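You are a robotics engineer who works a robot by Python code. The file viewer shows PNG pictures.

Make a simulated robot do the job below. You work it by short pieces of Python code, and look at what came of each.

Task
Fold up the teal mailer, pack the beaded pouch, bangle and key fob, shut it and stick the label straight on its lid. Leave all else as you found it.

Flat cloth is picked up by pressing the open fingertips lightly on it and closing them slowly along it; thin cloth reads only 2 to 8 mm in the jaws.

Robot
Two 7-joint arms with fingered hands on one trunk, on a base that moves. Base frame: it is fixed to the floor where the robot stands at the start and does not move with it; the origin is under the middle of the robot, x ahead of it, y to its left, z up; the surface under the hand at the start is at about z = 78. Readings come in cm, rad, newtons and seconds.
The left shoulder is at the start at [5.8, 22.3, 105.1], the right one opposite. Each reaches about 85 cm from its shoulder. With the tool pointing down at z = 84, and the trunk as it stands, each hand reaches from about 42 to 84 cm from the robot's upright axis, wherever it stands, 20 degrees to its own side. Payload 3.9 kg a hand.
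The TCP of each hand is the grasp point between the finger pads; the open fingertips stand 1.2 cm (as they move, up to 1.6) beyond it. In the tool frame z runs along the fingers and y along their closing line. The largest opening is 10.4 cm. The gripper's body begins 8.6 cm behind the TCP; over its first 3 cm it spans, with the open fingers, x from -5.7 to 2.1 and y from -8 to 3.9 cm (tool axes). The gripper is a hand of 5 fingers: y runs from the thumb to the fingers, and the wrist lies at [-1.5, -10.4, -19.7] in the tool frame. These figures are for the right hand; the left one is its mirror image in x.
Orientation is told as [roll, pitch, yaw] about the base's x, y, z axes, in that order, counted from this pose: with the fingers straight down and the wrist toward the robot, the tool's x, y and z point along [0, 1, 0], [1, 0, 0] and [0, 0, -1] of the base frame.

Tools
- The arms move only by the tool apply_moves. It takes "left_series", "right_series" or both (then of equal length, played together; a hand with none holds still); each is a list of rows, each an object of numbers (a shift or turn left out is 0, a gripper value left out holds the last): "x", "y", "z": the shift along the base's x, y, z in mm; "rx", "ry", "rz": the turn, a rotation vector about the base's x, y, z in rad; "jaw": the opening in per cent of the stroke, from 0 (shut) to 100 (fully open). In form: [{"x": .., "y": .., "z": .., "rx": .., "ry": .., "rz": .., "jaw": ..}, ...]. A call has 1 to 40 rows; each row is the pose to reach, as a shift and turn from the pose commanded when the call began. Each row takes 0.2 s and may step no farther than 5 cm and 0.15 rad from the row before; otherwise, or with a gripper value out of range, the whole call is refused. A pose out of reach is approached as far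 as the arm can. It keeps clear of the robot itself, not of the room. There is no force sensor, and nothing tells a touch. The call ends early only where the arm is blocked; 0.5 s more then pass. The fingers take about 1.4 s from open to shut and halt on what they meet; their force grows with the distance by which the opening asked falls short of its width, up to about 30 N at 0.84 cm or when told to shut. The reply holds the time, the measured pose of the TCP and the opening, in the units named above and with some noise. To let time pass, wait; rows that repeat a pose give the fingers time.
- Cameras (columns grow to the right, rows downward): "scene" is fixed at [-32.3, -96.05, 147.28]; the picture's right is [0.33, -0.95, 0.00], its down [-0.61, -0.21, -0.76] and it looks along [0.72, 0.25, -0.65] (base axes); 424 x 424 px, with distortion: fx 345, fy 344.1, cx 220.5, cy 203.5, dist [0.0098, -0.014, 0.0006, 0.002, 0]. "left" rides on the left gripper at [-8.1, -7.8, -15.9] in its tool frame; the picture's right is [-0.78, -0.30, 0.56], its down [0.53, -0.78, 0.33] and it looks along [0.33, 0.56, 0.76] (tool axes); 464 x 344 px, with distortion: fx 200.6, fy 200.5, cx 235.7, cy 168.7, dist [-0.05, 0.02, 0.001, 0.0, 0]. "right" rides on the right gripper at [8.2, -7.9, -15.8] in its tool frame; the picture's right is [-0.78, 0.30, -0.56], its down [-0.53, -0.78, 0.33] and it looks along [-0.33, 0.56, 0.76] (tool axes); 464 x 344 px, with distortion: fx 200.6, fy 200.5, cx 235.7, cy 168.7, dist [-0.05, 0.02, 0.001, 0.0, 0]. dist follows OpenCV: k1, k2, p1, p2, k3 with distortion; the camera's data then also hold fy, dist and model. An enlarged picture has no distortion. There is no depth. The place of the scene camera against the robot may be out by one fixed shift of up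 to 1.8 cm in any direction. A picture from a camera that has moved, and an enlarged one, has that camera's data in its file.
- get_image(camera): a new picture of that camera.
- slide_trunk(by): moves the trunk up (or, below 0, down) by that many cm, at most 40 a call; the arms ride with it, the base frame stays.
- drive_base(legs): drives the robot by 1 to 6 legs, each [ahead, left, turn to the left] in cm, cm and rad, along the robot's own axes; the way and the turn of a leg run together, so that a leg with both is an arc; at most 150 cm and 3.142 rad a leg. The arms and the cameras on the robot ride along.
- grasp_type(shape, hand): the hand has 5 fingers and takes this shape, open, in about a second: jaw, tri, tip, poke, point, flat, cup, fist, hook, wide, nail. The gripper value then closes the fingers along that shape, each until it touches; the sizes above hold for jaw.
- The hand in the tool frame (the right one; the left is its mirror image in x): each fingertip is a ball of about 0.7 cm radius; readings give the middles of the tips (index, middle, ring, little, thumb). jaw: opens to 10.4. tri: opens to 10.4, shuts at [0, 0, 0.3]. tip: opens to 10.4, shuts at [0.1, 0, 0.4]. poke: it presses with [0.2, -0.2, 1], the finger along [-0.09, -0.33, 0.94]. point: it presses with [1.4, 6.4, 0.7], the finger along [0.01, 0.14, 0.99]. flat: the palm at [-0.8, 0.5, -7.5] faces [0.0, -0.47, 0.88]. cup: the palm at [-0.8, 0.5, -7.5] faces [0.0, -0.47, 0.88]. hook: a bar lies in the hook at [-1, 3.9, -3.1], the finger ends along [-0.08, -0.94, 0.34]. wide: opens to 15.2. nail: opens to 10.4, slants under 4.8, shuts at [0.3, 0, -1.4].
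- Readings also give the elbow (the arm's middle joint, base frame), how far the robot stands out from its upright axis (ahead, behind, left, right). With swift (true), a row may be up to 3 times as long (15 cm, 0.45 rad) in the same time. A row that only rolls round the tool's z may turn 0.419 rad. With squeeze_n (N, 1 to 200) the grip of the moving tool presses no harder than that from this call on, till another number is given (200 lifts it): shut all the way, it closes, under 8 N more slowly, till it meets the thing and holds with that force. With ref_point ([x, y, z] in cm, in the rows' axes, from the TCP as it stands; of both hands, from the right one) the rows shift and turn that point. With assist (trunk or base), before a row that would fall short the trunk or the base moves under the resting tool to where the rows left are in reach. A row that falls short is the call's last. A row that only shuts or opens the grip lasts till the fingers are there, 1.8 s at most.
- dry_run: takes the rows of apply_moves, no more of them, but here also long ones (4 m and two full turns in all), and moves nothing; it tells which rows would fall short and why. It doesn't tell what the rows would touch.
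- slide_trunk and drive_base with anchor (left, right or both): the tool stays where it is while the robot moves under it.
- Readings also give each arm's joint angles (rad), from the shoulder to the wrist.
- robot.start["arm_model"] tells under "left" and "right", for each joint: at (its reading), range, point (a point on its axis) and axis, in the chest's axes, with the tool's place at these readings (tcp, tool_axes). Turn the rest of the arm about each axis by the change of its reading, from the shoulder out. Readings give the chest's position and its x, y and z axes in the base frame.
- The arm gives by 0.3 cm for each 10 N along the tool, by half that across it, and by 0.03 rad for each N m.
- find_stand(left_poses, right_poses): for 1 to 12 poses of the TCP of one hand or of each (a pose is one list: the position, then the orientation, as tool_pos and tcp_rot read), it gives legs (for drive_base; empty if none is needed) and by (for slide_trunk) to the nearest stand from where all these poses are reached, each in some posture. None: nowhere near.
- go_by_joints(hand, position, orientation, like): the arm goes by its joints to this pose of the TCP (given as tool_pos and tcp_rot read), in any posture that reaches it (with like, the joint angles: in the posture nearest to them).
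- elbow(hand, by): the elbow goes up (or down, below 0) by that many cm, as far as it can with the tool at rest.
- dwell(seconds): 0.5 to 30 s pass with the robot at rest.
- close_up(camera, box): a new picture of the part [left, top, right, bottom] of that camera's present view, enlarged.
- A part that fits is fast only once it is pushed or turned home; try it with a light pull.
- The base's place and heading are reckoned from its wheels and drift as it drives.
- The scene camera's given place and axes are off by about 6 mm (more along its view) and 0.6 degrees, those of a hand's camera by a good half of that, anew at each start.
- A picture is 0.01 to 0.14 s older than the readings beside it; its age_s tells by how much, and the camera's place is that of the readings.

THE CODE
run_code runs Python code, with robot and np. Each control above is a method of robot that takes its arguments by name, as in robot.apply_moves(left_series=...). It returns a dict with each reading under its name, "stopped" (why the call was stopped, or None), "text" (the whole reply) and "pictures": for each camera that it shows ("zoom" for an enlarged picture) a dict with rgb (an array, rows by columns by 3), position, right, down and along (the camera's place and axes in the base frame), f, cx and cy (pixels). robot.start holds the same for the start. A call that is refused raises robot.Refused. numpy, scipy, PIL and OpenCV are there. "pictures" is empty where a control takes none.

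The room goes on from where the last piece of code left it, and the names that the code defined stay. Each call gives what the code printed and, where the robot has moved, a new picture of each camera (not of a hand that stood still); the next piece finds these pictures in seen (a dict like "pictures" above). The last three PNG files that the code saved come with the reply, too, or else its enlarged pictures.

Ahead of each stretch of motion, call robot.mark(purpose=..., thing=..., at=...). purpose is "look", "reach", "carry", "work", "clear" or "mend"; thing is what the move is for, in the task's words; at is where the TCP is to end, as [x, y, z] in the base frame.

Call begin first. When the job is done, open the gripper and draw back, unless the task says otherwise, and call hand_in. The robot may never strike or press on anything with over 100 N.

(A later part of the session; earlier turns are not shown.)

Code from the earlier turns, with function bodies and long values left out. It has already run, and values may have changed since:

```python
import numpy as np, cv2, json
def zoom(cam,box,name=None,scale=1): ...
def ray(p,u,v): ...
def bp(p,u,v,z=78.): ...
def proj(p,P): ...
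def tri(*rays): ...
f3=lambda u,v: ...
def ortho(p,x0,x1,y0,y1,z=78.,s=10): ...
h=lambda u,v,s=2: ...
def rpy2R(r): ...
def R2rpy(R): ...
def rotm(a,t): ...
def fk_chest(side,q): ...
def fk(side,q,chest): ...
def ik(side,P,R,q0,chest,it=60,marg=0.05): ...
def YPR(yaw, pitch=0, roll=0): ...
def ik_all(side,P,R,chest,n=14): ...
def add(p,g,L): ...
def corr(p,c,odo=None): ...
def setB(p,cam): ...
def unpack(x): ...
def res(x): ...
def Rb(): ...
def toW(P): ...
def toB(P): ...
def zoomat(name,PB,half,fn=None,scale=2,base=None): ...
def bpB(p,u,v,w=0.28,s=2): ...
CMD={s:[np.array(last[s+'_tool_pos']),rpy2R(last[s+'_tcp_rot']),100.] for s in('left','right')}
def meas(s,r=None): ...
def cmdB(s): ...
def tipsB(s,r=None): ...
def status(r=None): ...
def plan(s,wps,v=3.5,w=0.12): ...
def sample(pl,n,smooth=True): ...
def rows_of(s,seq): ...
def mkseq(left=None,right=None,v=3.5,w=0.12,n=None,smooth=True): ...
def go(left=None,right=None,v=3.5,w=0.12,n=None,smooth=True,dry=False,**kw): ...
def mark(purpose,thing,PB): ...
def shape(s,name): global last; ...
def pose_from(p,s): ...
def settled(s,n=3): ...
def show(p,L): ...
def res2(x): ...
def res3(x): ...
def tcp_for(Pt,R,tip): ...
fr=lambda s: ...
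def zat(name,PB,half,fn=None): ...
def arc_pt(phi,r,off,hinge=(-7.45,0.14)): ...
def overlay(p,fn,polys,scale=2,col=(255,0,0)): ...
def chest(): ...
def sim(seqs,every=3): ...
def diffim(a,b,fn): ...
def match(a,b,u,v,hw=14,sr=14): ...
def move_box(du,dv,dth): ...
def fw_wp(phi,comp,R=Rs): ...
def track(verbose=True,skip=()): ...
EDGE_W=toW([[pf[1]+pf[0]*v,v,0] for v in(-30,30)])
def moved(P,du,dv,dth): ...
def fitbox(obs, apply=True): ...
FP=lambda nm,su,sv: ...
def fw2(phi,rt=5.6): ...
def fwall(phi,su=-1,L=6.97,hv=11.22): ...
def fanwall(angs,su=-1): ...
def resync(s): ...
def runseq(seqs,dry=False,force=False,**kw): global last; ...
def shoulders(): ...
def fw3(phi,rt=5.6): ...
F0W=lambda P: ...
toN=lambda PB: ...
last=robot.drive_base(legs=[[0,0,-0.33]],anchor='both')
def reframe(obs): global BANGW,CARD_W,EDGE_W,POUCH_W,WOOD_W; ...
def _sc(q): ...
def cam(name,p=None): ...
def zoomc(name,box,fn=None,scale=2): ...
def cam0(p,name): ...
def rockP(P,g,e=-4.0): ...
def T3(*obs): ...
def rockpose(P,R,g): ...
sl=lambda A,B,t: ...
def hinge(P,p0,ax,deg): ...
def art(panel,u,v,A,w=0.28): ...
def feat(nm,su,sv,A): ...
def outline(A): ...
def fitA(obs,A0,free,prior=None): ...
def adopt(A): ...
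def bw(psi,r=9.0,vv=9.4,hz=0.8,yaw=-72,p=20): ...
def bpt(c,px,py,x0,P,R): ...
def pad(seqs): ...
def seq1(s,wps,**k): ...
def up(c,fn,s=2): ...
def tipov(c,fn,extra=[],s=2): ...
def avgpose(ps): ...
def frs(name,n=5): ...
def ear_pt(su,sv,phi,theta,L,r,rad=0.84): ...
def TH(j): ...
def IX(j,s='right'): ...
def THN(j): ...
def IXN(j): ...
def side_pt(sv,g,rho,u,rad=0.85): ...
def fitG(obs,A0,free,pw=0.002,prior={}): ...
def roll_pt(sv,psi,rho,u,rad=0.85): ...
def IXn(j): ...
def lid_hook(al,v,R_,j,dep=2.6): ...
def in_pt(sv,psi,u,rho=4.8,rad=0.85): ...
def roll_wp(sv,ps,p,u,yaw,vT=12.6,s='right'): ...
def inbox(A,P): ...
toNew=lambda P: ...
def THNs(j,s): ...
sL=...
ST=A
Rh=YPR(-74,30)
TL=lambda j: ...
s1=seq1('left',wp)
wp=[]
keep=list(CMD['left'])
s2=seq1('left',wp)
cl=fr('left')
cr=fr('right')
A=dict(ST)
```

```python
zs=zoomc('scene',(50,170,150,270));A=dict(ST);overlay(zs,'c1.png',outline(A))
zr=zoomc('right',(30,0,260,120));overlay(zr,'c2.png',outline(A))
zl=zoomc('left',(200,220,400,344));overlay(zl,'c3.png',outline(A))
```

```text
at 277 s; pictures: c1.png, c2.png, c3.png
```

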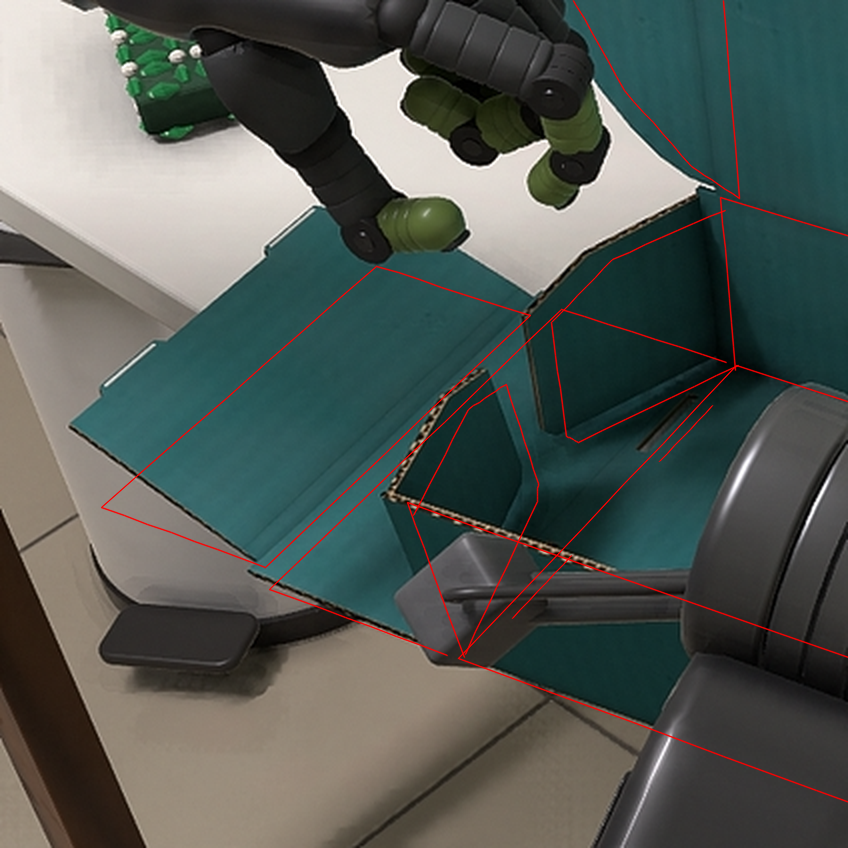

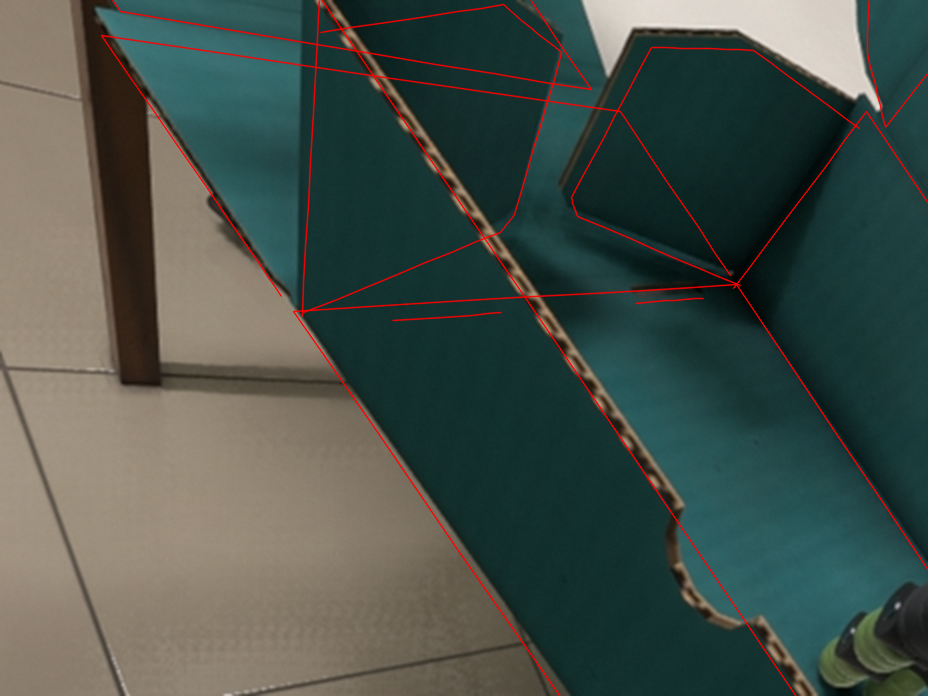

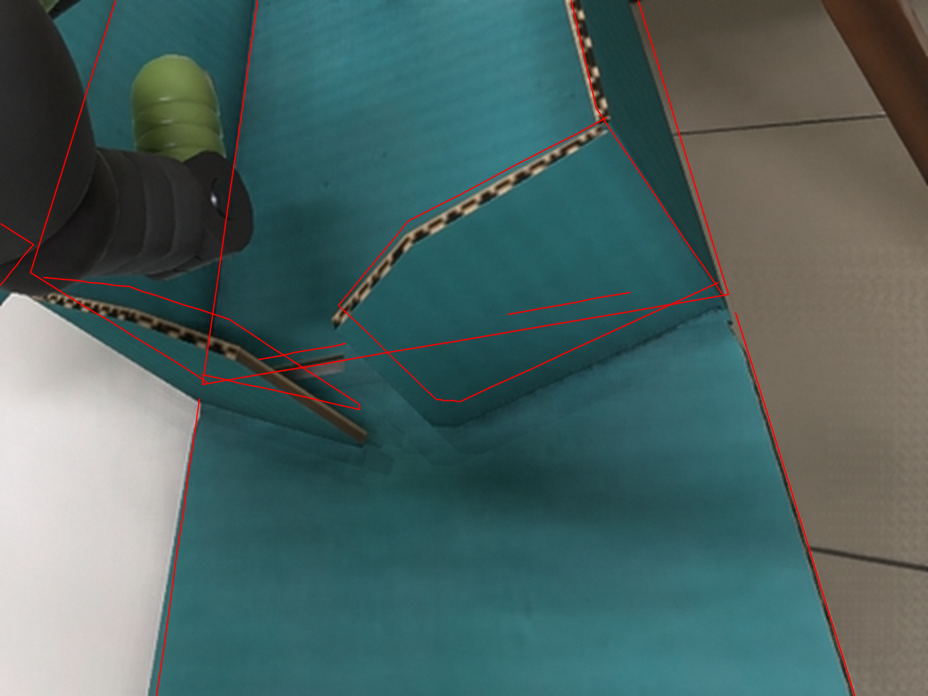

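```python
ob=[(zl,'front',-14.41,11.22,.14,605,122),(zl,'base',-7.5,11.4,0,727,308),(zl,'base',7.5,11.5,.28,199,403),(zl,'fear',-12.63,18.11,.14,337,324),(zl,'bear',8.15,18.11,.14,364,440),(zl,'bear',12.63,18.11,.14,238,352),(zl,'base',2.38,10.86,.28,343,364),(zl,'fear',-13.94,15.67,.14,408,238),(cl,'front',-14.41,-11.22,.14,619,246),(cl,'base',7.28,-10.9,.28,515,356)]
B1=fitG(ob,ST,['x','y','z','yaw','front','back','feL','beL'])
ob=[(zs,'inner',-6.76,26.09,.28,69,428),(zs,'outer',-7.48,18.6,.28,248,571),(zs,'front',-14.41,11.22,.14,387,496),(zs,'back',14.41,11.22,.14,700,189),(zs,'outer',7.48,18.6,.28,541,291),(zs,'base',2.38,10.86,.28,642,449),(zs,'inner',-5.35,26.45,.28,100,388),(zs,'inner',5.35,26.45,.28,314,206)]
B2=fitG(ob,B1,['x','y','yaw','oL','sL'])
print(shoulders(),toB(EDGE_W).round(1),toB(np.array(last['chest position'])))
```

```text
{'x': 0.36, 'y': 0.18, 'z': -0.2, 'yaw': 0.48, 'front': 85.41, 'back': 85.64, 'feL': 72.28, 'beL': 70.27} res [0.06 0.17 0.1  0.02 0.06 0.05 0.25 0.03 0.13 1.2 ]
{'x': 0.57, 'y': 1.0, 'yaw': 0.73, 'oL': 3.31, 'sL': 20.86} res [0.12 0.15 0.04 0.12 0.01 0.01 0.17 0.06]
{'left': array([-31.99,  40.23,  35.61]), 'right': array([-52.8 ,   0.76,  35.73])} [[ -8.1 -17.6   0. ]
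 [  4.8  41.1   0. ]] [-45.94  22.1   35.88]
at 277 s; pictures: none, as the robot has not moved
```

```python
B1.update(x=0.3,y=0.35,z=0,yaw=0.55,front=85.5,back=84,oL=3,sL=21);adopt(B1);ST=B1
cs=fr('scene');up(cs,'c1.png')
for px,py in((413,590),(300,722),(185,845)): print('cab',bpB(cs,px,py,1.46).round(1))
for px,py in((428,633),(245,846)): print('tray',bpB(cs,px,py,3.5).round(1))
print('elbow',toB(last['right_elbow']).round(1),toB(EDGE_W).round(1))
Pr_,Rr_,_=cmdB('right');RT=YPR(84,17)
sR=seq1('right',[(Pr_+[-0.3,0,2],Rr_,100,1.2),(Pr_+[-0.5,0,9.5],Rr_,100,2.5),(tcp_for((-1.4,3.8,8.5),RT,TH(100)),RT,100,2.0),(tcp_for((-1.4,3.8,1.2),RT,TH(100)),RT,100,1.8)],w=0.09)
o=sim({'right':sR},2);runseq({'right':sR},dry=True)
```

```text
cab [-11.1 -20.1   1.5]
cab [-29.3 -16.3   1.5]
cab [-42.5 -12.8   1.5]
tray [-16.6 -24.5   3.5]
tray [-40.9 -18.3   3.5]
elbow [-42.4 -12.4   7. ] [[ -8.6 -17.8   0. ]
 [  4.9  40.7   0. ]]
right 0 tcp [-5.3 -5.5  0.6] elbow [-42. -12.   8.] wrist [-15. -12.  20.] q [ 0.5  0.2 -0.4  1.7 -2.4  1.4  2.7] err 0.0
right 2 tcp [-5.6 -5.5  3.8] elbow [-41. -13.   8.] wrist [-15. -12.  23.] q [ 0.6  0.2 -0.4  1.8 -2.4  1.5  2.8] err 0.0
right 4 tcp [-5.7 -5.5  9.3] elbow [-39. -14.  10.] wrist [-15. -12.  29.] q [ 0.7  0.2 -0.4  1.9 -2.4  1.6  2.9] err 0.0
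right 6 tcp [-5.5 -4.7  9.9] elbow [-38. -14.  10.] wrist [-14. -13.  29.] q [ 0.7  0.2 -0.4  1.8 -2.3  1.6  2.8] err 0.0
right 8 tcp [-4.6 -2.2 10.1] elbow [-37. -13.  11.] wrist [-12. -12.  29.] q [ 0.7  0.2 -0.4  1.7 -2.2  1.6  2.6] err 0.0
right 10 tcp [-3.5  1.4 10.3] elbow [-35. -12.  11.] wrist [-10. -11.  28.] q [ 0.7  0.1 -0.4  1.7 -2.1  1.6  2.5] err 0.0
right 12 tcp [-2.3  5.  10.4] elbow [-33. -10.  12.] wrist [-7. -9. 28.] q [ 0.8  0.  -0.5  1.5 -2.   1.6  2.4] err 0.0
right 14 tcp [-1.3  8.  10.5] elbow [-31.  -9.  14.] wrist [-4. -7. 27.] q [ 0.8 -0.  -0.5  1.4 -1.9  1.6  2.2] err 0.0
right 16 tcp [-0.8  9.4 10.5] elbow [-29.  -8.  15.] wrist [-1. -6. 26.] q [ 0.9 -0.1 -0.5  1.3 -1.9  1.7  2.1] err 0.0
right 18 tcp [-0.8  9.4  8.7] elbow [-30.  -8.  15.] wrist [-1. -6. 25.] q [ 0.9 -0.1 -0.5  1.2 -1.9  1.7  2. ] err 0.0
right 20 tcp [-0.8  9.4  4.3] elbow [-30.  -7.  13.] wrist [-1. -6. 20.] q [ 0.8 -0.1 -0.5  1.2 -1.9  1.6  1.9] err 0.0
right 21 tcp [-0.8  9.4  3.2] elbow [-31.  -7.  13.] wrist [-1. -6. 19.] q [ 0.8 -0.1 -0.5  1.1 -1.9  1.6  1.9] err 0.0
DRY 22 every row is in reach
at 277 s; pictures: scene, c1.png
```

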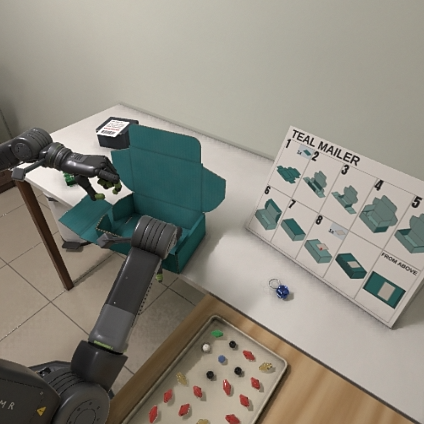

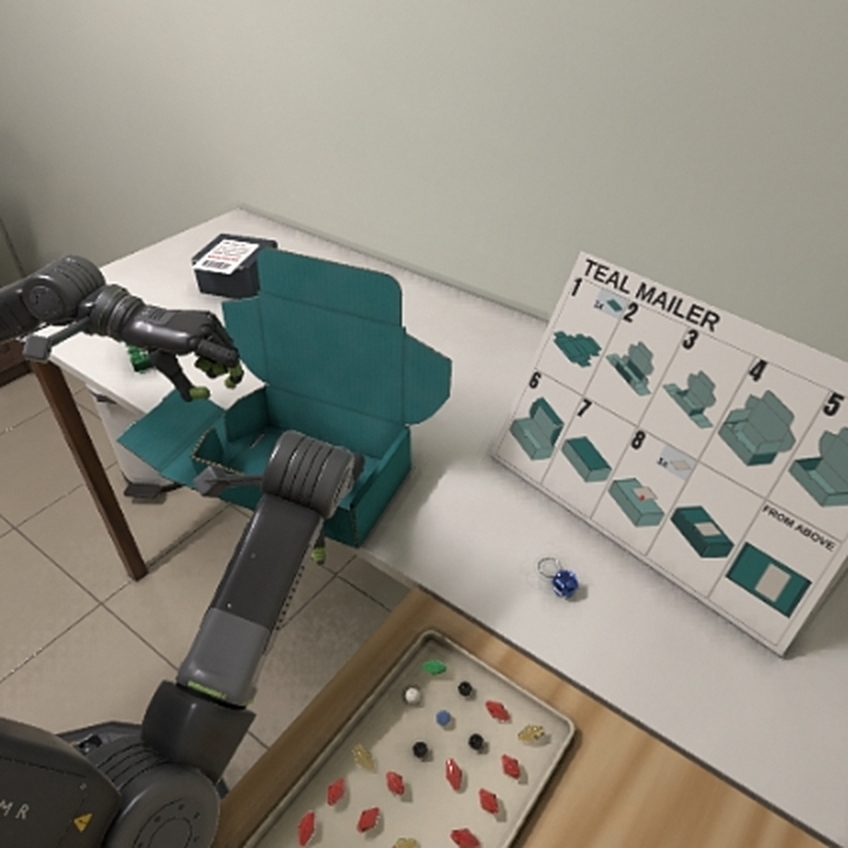

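```python
IL=lambda j:IX(j,'left')
Pl,Rl0,jl=cmdB('left')
R1=YPR(-75,42)
sL=seq1('left',[(Pl+[0,8,0],YPR(-77,32),45,2.5),(tcp_for((-2.3,29,11),R1,IL(100)),R1,100,2.8)])
sR2=[cmdB('right')]*0+sR[:17]
sq=pad({'left':sL,'right':sR2});o=sim({'left':sL});assert max(x[2] for x in o['left'])<0.3
mark('mend','teal mailer: hold left ears in',sR[-1][0])
runseq(sq);shape('left','jaw');status()
cl=fr('left');cr=fr('right')
for n_,c in(('left',cl),('right',cr)): overlay(c,f'o_{n_}.png',outline(ST)+[toB(EDGE_W)])
```

```text
left 0 tcp [-1.2 11.  12.6] elbow [-13.  57.  14.] wrist [-4. 30. 24.] q [ 0.4  0.8 -0.4  2.2  1.1 -0.8 -0.1] err 0.0
left 3 tcp [-1.2 17.9 12.6] elbow [-16.  64.  20.] wrist [-4. 37. 24.] q [ 0.1  1.1 -0.2  2.3  1.3 -0.5 -0.3] err 0.0
left 6 tcp [-1.7 25.  11.2] elbow [-24.  69.  22.] wrist [-5. 45. 21.] q [-0.5  1.1  0.3  2.2  1.9 -0.4 -0.9] err 0.0
left 9 tcp [-2.7 32.4  8. ] elbow [-33.  67.  17.] wrist [-7. 53. 16.] q [-0.7  0.7  0.5  2.1  2.1 -0.8 -1.3] err 0.0
left 10 tcp [-2.9 33.6  7.3] elbow [-35.  67.  16.] wrist [-7. 54. 15.] q [-0.7  0.7  0.5  2.1  2.2 -0.9 -1.4] err 0.0
t 282.4 stopped None
left jaw tcpB [-3.08 33.58  7.3 ] meas-cmd [-0.16 -0.05 -0.02] rot [0.002, 0.001, -0.003] open 9.79 elbowB [-35.  66.  16.] q [-0.65  0.69  0.55  2.09  2.15 -0.87 -1.38]
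   tips tool [[-0.61, 5.78, 0.21], [1.05, 5.2, 0.4], [2.5, 5.05, 0.18], [4.32, 4.63, -1.43], [-0.06, -5.92, 0.27]] 
   tipsB [[-2.53, 29.13, 11.01], [-1.01, 29.85, 10.48], [0.33, 30.47, 10.54], [1.73, 32.28, 11.46], [-4.23, 37.65, 3.15]]
right jaw tcpB [-0.71  9.39 10.43] meas-cmd [ 0.11 -0.02 -0.06] rot [0.005, 0.002, -0.004] open 10.14 elbowB [-30. -13.  17.] q [ 1.    0.06 -0.76  1.27 -1.63  1.49  2.09]
   tips tool [[0.59, 5.82, 0.24], [-1.02, 5.88, 0.41], [-2.78, 6.0, 0.06], [-4.32, 5.66, -1.97], [0.01, -5.9, 0.2]] 
   tipsB [[-0.54, 15.05, 11.91], [1.07, 14.95, 11.75], [2.81, 14.73, 12.11], [4.23, 13.62, 13.94], [-1.46, 3.85, 8.52]]
at 282 s; pictures: scene, right, left, o_left.png, o_right.png
```

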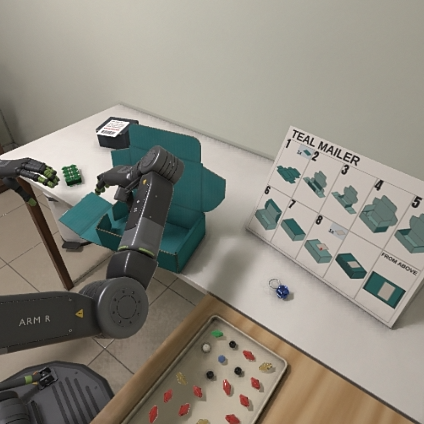

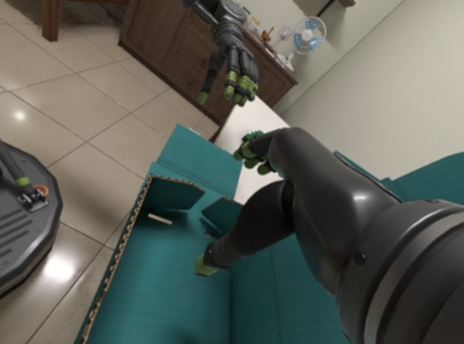

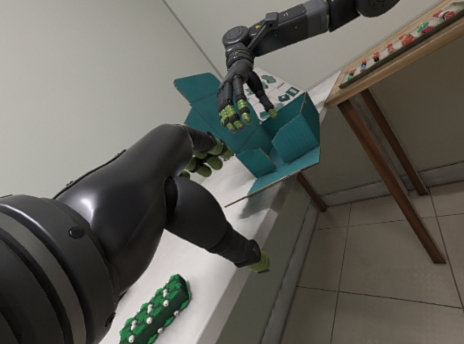

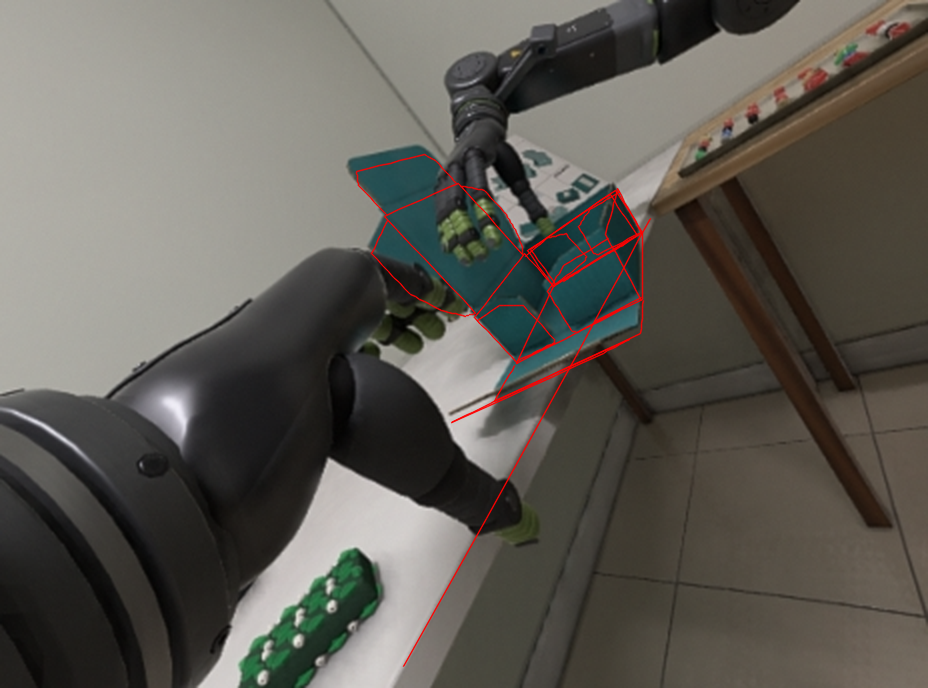

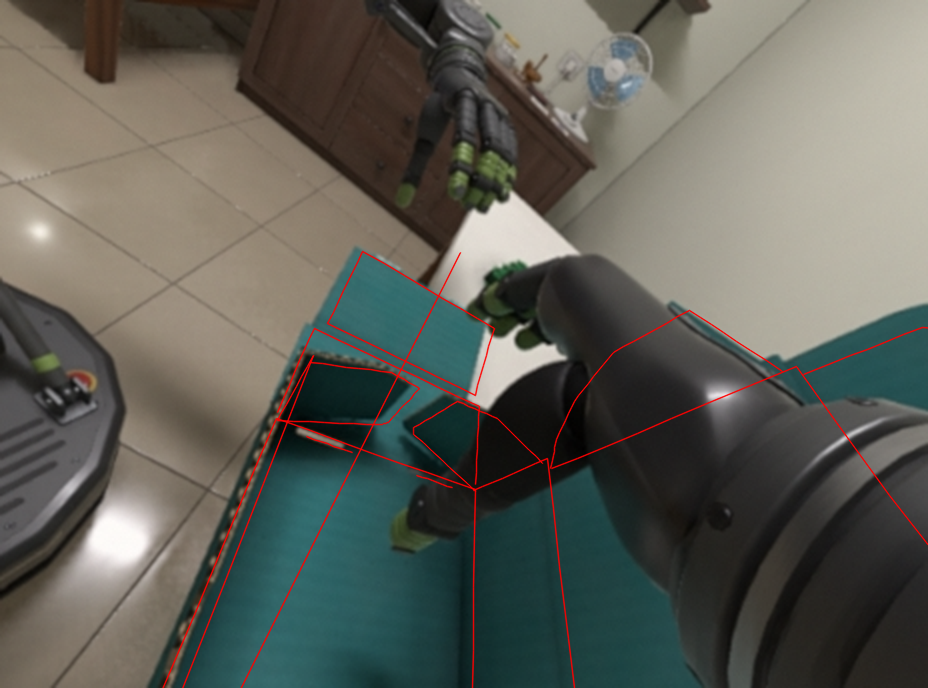

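```python
RT=YPR(90,10);pT=np.array([-1.35,3.6,0.45])
s1=seq1('right',[(tcp_for(pT+[0,0.2,6],RT,TH(100)),RT,100,1.5),(tcp_for(pT+[0,0,1.2],RT,TH(100)),RT,100,1.8),(tcp_for(pT,RT,TH(100)),RT,100,0.6)])
for k in np.linspace(0,1,8)[1:]:
    j=100-52*k;R_=YPR(90,10+9*k);s1.append((tcp_for(pT,R_,TH(j)),R_,j))
o=sim({'right':s1},4);assert max(x[2] for x in o['right'])<0.3
mark('mend','teal mailer: hold left ears in',s1[-1][0])
runseq({'right':s1});status()
cl=fr('left');cr=fr('right');A=dict(ST);A.update(feL=112,beL=115)
for n_,c in(('left',cl),('right',cr)): overlay(c,f'o_{n_}.png',outline(A)+[toB(EDGE_W)])
zl=zoomc('left',(200,110,340,220),'c1.png')
```

```text
right 0 tcp [-1.   9.5  9.9] elbow [-29. -12.  17.] wrist [-1. -6. 26.] q [ 1.   0.1 -0.8  1.3 -1.6  1.5  2.1] err 0.0
right 4 tcp [-1.3  9.5  3.3] elbow [-29. -11.  17.] wrist [ 0. -4. 21.] q [ 1.   0.  -0.9  1.1 -1.7  1.5  1.9] err 0.0
right 8 tcp [-1.3  9.1  1.8] elbow [-29. -11.  16.] wrist [ 0. -5. 19.] q [ 1.   0.  -0.9  1.1 -1.7  1.5  1.8] err 0.0
right 12 tcp [-1.3  7.4  1.8] elbow [-30. -11.  16.] wrist [ 0. -8. 18.] q [ 1.   0.  -0.8  1.  -1.6  1.5  1.7] err 0.0
right 14 tcp [-1.3  6.6  1.8] elbow [-30. -12.  16.] wrist [  0. -10.  17.] q [ 0.9  0.  -0.8  1.  -1.6  1.5  1.7] err 0.0
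t 286.1 stopped None
left jaw tcpB [-3.12 33.55  7.35] meas-cmd [-0.2  -0.08  0.03] rot [0.001, -0.004, -0.0] open 10.11 elbowB [-35.  66.  16.] q [-0.65  0.69  0.55  2.09  2.15 -0.88 -1.38]
   tips tool [[-0.61, 5.78, 0.21], [1.13, 5.92, 0.41], [2.69, 5.88, 0.04], [4.3, 5.73, -1.9], [-0.06, -5.92, 0.27]] 
   tipsB [[-2.58, 29.1, 11.06], [-0.83, 29.32, 11.01], [0.6, 29.99, 11.27], [1.79, 31.77, 12.62], [-4.26, 37.61, 3.19]]
right jaw tcpB [-1.1   6.3   2.56] meas-cmd [ 0.25 -0.33  0.8 ] rot [-0.016, -0.007, -0.007] open 6.34 elbowB [-30. -12.  16.] q [ 0.97  0.05 -0.8   1.   -1.56  1.53  1.73]
   tips tool [[0.63, 3.65, 0.37], [-1.03, 4.47, 0.34], [-2.76, 3.83, 0.01], [-4.3, 5.78, -1.84], [0.15, -3.54, 0.26]] 
   tipsB [[-1.71, 9.89, 3.34], [-0.05, 10.65, 3.64], [1.68, 9.93, 3.76], [3.21, 11.2, 6.14], [-1.26, 3.02, 1.22]]
at 288 s; pictures: scene, right, o_left.png, o_right.png, c1.png
```

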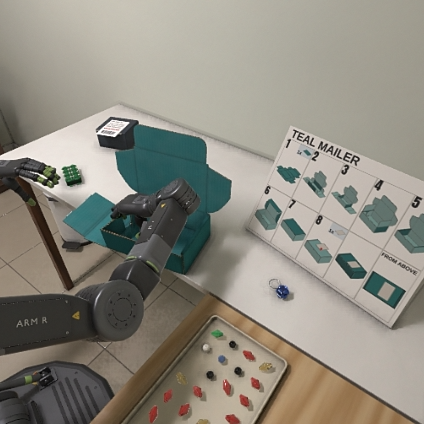

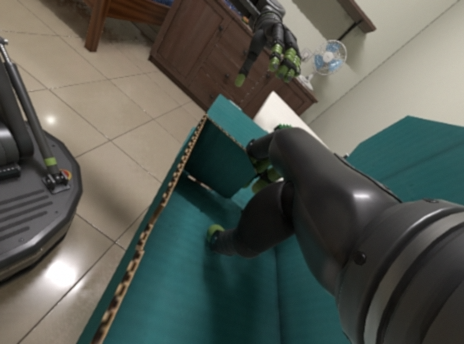

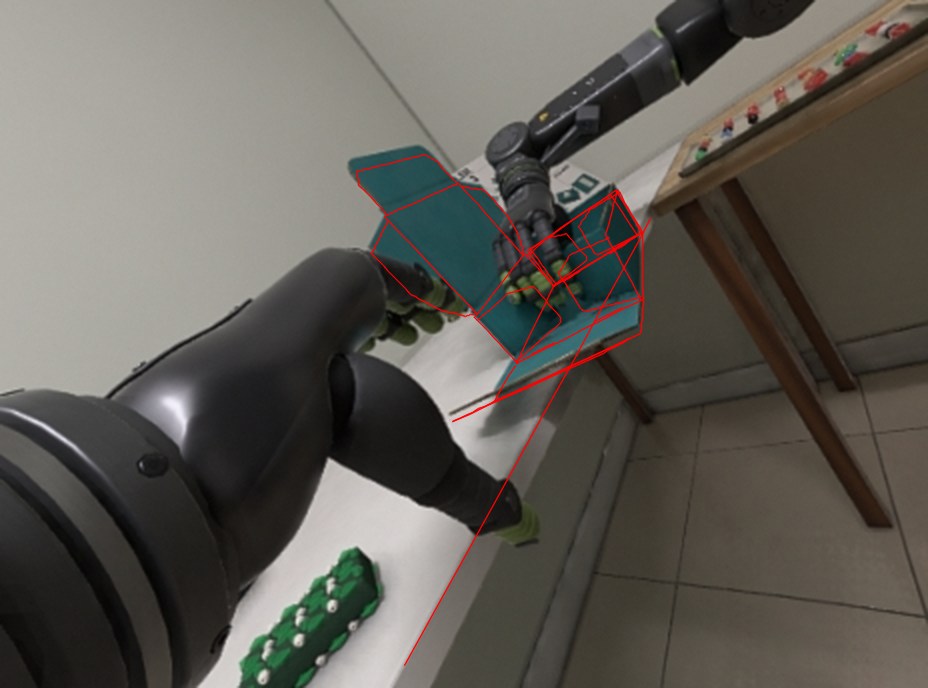

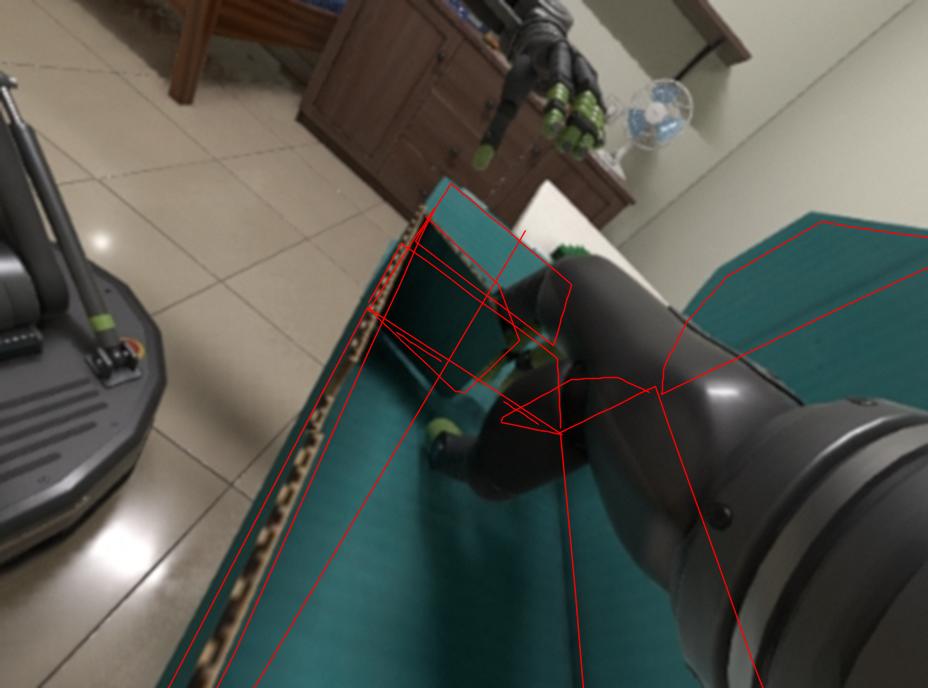

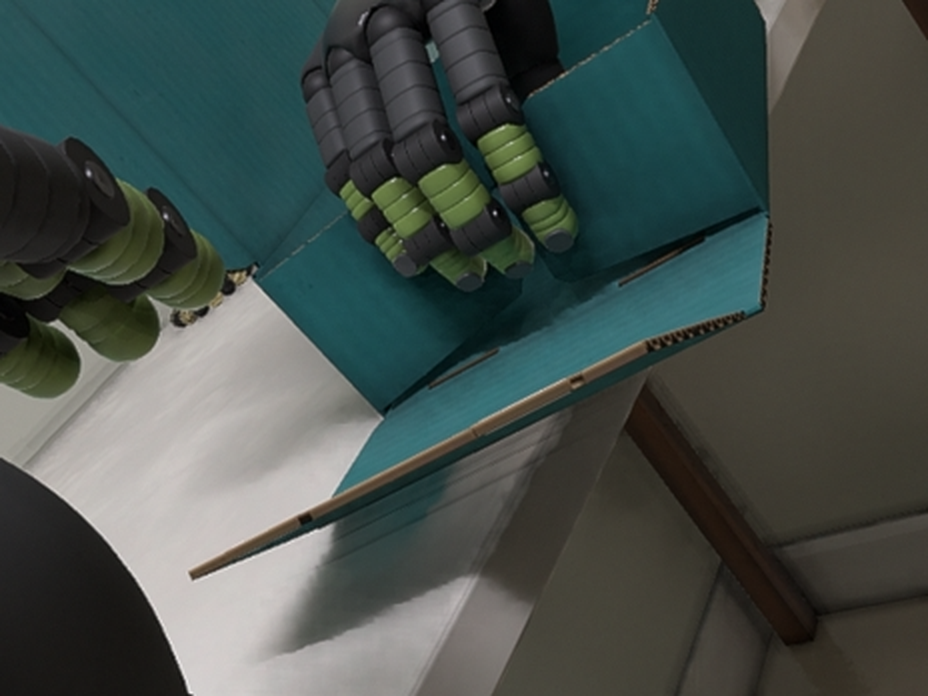

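```python
def flap_pt(sv,g,b,s,u,rad=0.85):
    g1,g2=np.radians(g),np.radians(g+b)
    return np.array([u,sv*(11.6+7*np.cos(g1)+s*np.cos(g2)+rad*np.sin(g2)),0.14+7*np.sin(g1)+s*np.sin(g2)-rad*np.cos(g2)])
R1=YPR(-72,60)
wp=[(tcp_for((-2.6,29.3,4.5),YPR(-73,55),IL(100)),YPR(-73,55),100,2.0),(tcp_for((-2.5,27.5,1.5),R1,IL(100)),R1,100,1.6),(tcp_for((-2.4,24.0,1.3),R1,IL(100)),R1,100,1.3)]
for g_,b_,s_,u_,yw,pt,vv in((8,27,5.2,-2.3,-73,60,0.8),(20,32,5.2,-2.2,-76,57,1.1),(40,32,5.2,-2.1,-82,50,1.5),(60,30,5.2,-2.0,-86,42,1.5),(76,29,5.2,-2.0,-88,35,1.3)):
    R_=YPR(yw,pt);p_=flap_pt(1,g_,b_,s_,u_);print(p_.round(1));wp.append((tcp_for(p_,R_,IL(100)),R_,100,vv))
sL=seq1('left',wp);o=sim({'left':sL},2);runseq({'left':sL},dry=True)
```

```text
[-2.3 23.3  3.4]
[-2.2 22.   6.1]
[-2.1 19.4  9.3]
[-2.  16.  11.4]
[-2.  12.8 12.2]
left 0 tcp [-3.  33.6  6.2] elbow [-35.  66.  15.] wrist [-7. 54. 13.] q [-0.6  0.7  0.5  2.   2.2 -0.9 -1.4] err 0.0
left 2 tcp [-3.1 33.3  2.1] elbow [-37.  62.  11.] wrist [-8. 55.  7.] q [-0.5  0.5  0.4  1.9  2.2 -1.  -1.7] err 0.0
left 4 tcp [-3.1 32.7 -1.2] elbow [-37.  59.   9.] wrist [-8. 54.  1.] q [-0.5  0.4  0.4  1.7  2.3 -1.1 -1.8] err 0.0
left 6 tcp [-2.9 30.7 -3.4] elbow [-37.  56.   7.] wrist [-8. 52. -3.] q [-0.4  0.3  0.4  1.6  2.3 -1.2 -1.9] err 0.0
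left 8 tcp [-2.9 27.9 -3.6] elbow [-37.  55.   6.] wrist [-8. 50. -3.] q [-0.4  0.3  0.3  1.6  2.3 -1.1 -1.9] err 0.0
left 10 tcp [-2.8 26.9 -3. ] elbow [-36.  55.   6.] wrist [-8. 49. -2.] q [-0.4  0.3  0.3  1.7  2.2 -1.1 -1.9] err 0.0
left 12 tcp [-2.7 26.5 -1.1] elbow [-36.  56.   7.] wrist [-8. 48. -0.] q [-0.4  0.3  0.3  1.7  2.2 -1.  -1.8] err 0.0
left 14 tcp [-2.5 25.8  0.9] elbow [-35.  57.   7.] wrist [-7. 48.  3.] q [-0.4  0.4  0.3  1.8  2.2 -1.  -1.7] err 0.0
left 16 tcp [-2.3 24.6  3.4] elbow [-32.  59.   9.] wrist [-5. 47.  7.] q [-0.3  0.5  0.2  1.9  2.1 -0.9 -1.6] err 0.0
left 18 tcp [-2.  22.9  5.8] elbow [-28.  61.  10.] wrist [-3. 45. 11.] q [-0.3  0.7  0.2  2.   2.  -0.8 -1.4] err 0.0
left 20 tcp [-1.7 20.7  7.7] elbow [-24.  62.  13.] wrist [-2. 42. 15.] q [-0.2  0.8  0.   2.   1.9 -0.8 -1.2] err 0.0
left 22 tcp [-1.6 18.4  8.9] elbow [-19.  62.  15.] wrist [-1. 39. 19.] q [ 0.   0.9 -0.1  2.1  1.8 -0.7 -0.9] err 0.0
left 23 tcp [-1.6 17.8  9.1] elbow [-18.  62.  15.] wrist [-1. 38. 19.] q [ 0.1  0.9 -0.2  2.1  1.7 -0.7 -0.9] err 0.0
DRY 24 every row is in reach
at 288 s; pictures: scene
```

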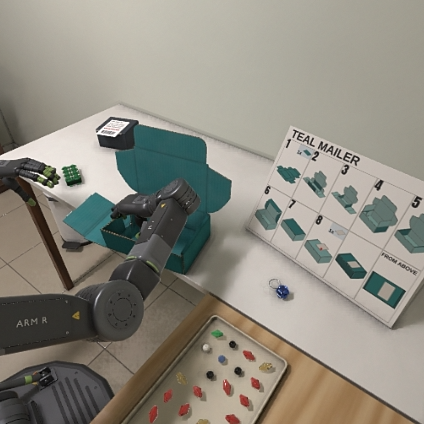

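```python
mark('work','teal mailer: left side wall',sL[-1][0])
runseq({'left':sL[:16]});status()
cl=fr('left');cr=fr('right');A.update(oL=22,sL=32)
for n_,c in(('left',cl),('right',cr)): overlay(c,f'o_{n_}.png',outline(A)+[toB(EDGE_W)])
zs=zoomc('scene',(30,160,150,280));overlay(zs,'c1.png',outline(A))
```

```text
t 292.1 stopped None
left jaw tcpB [-2.52 25.33  2.29] meas-cmd [-0.11  0.04  0.22] rot [0.0, 0.002, 0.003] open 10.16 elbowB [-34.  58.   8.] q [-0.36  0.44  0.26  1.86  2.16 -0.96 -1.66]
   tips tool [[-0.6, 5.77, 0.42], [1.13, 5.92, 0.41], [2.69, 5.88, 0.04], [4.3, 5.73, -1.9], [-0.06, -5.92, 0.27]] 
   tipsB [[-2.29, 21.68, 6.81], [-0.59, 21.99, 6.94], [0.86, 22.66, 7.12], [2.05, 24.66, 8.09], [-3.28, 28.37, -2.74]]
right jaw tcpB [-1.14  6.83  2.35] meas-cmd [0.21 0.2  0.59] rot [-0.002, -0.004, 0.0] open 5.06 elbowB [-30. -12.  16.] q [ 0.96  0.05 -0.79  0.99 -1.55  1.53  1.72]
   tips tool [[0.57, 3.23, 0.4], [-1.11, 3.11, 0.48], [-2.8, 3.31, 0.0], [-4.18, 3.41, -1.32], [0.11, -3.12, 0.19]] 
   tipsB [[-1.71, 10.02, 3.02], [-0.03, 9.93, 2.91], [1.66, 9.97, 3.44], [3.03, 9.63, 4.72], [-1.24, 3.94, 1.16]]
at 292 s; pictures: scene, right, left, o_left.png, o_right.png, c1.png
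```

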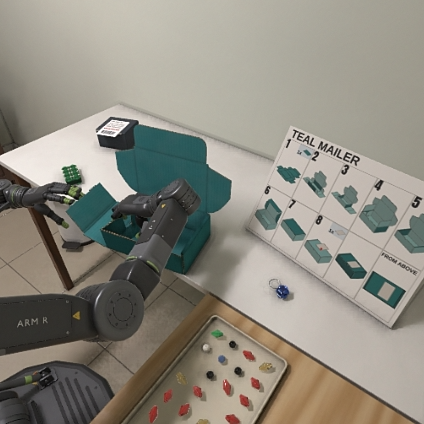

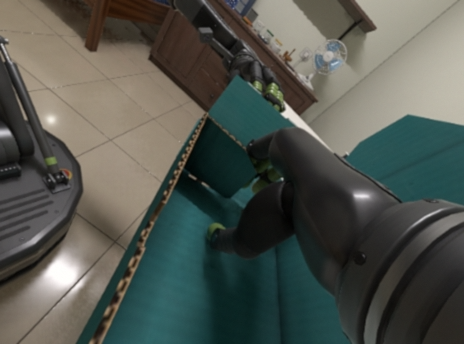

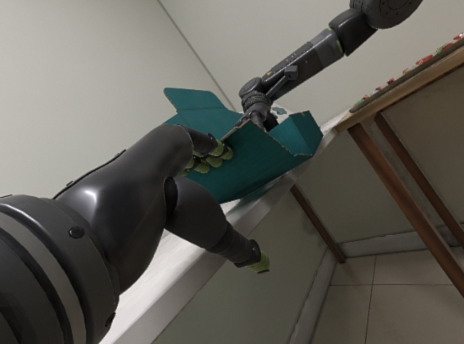

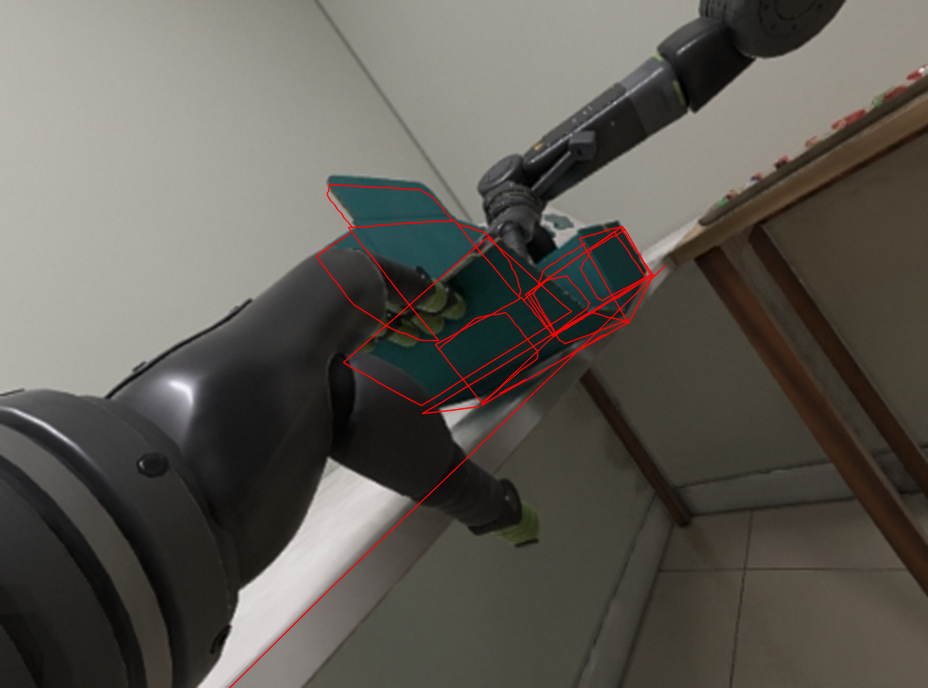

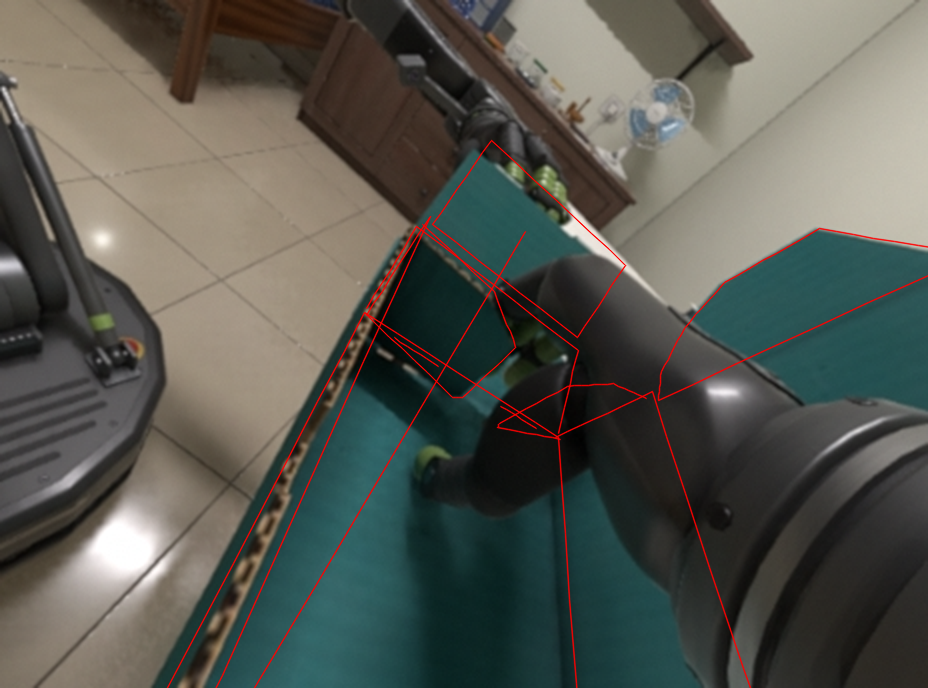

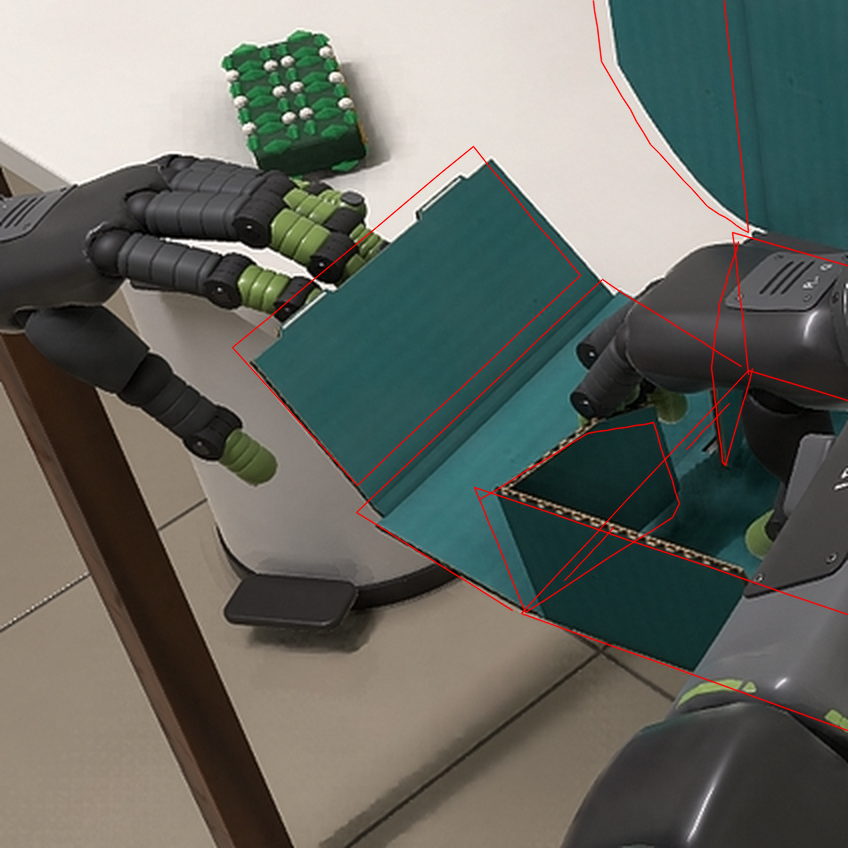

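```python
wp=[]
for g_,b_,s_,u_,yw,pt,vv in((40,32,5.0,-2.1,-82,50,1.5),(62,30,5.0,-2.0,-86,42,1.6),(84,29,5.0,-2.0,-88,35,1.3)):
    R_=YPR(yw,pt);p_=flap_pt(1,g_,b_,s_,u_)+[0,-0.3,0];wp.append((tcp_for(p_,R_,IL(100)),R_,100,vv))
sL=seq1('left',wp)
mark('work','teal mailer: left side wall',sL[-1][0])
runseq({'left':sL});status()
cl=fr('left');cr=fr('right');A.update(oL=84,sL=29)
for n_,c in(('left',cl),('right',cr)): overlay(c,f'o_{n_}.png',outline(A)+[toB(EDGE_W)])
zs=zoomc('scene',(50,150,170,270));overlay(zs,'c1.png',outline(A))
```

```text
t 294.7 stopped None
left jaw tcpB [-1.64 15.95  9.07] meas-cmd [-0.06  0.03  0.12] rot [-0.002, -0.002, -0.002] open 10.08 elbowB [-18.  60.  14.] q [ 0.12  0.87 -0.22  2.08  1.66 -0.73 -0.8 ]
   tips tool [[-0.63, 5.8, 0.12], [1.17, 5.93, 0.33], [2.69, 5.88, 0.04], [4.3, 5.73, -1.9], [-0.06, -5.92, 0.27]] 
   tipsB [[-2.12, 11.12, 12.31], [-0.31, 10.95, 12.22], [1.2, 11.21, 12.43], [2.77, 12.5, 13.93], [-1.85, 20.63, 5.45]]
right jaw tcpB [-1.15  6.82  2.49] meas-cmd [0.2  0.19 0.73] rot [-0.002, -0.004, 0.0] open 5.52 elbowB [-30. -12.  16.] q [ 0.96  0.05 -0.79  1.   -1.55  1.53  1.72]
   tips tool [[0.59, 3.19, 0.42], [-1.11, 3.11, 0.48], [-2.8, 3.31, 0.0], [-4.31, 3.29, -1.18], [0.07, -3.22, 0.23]] 
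   tipsB [[-1.75, 9.98, 3.13], [-0.05, 9.92, 3.05], [1.64, 9.95, 3.58], [3.15, 9.55, 4.69], [-1.22, 3.85, 1.23]]
at 295 s; pictures: scene, right, left, o_left.png, o_right.png, c1.png
```

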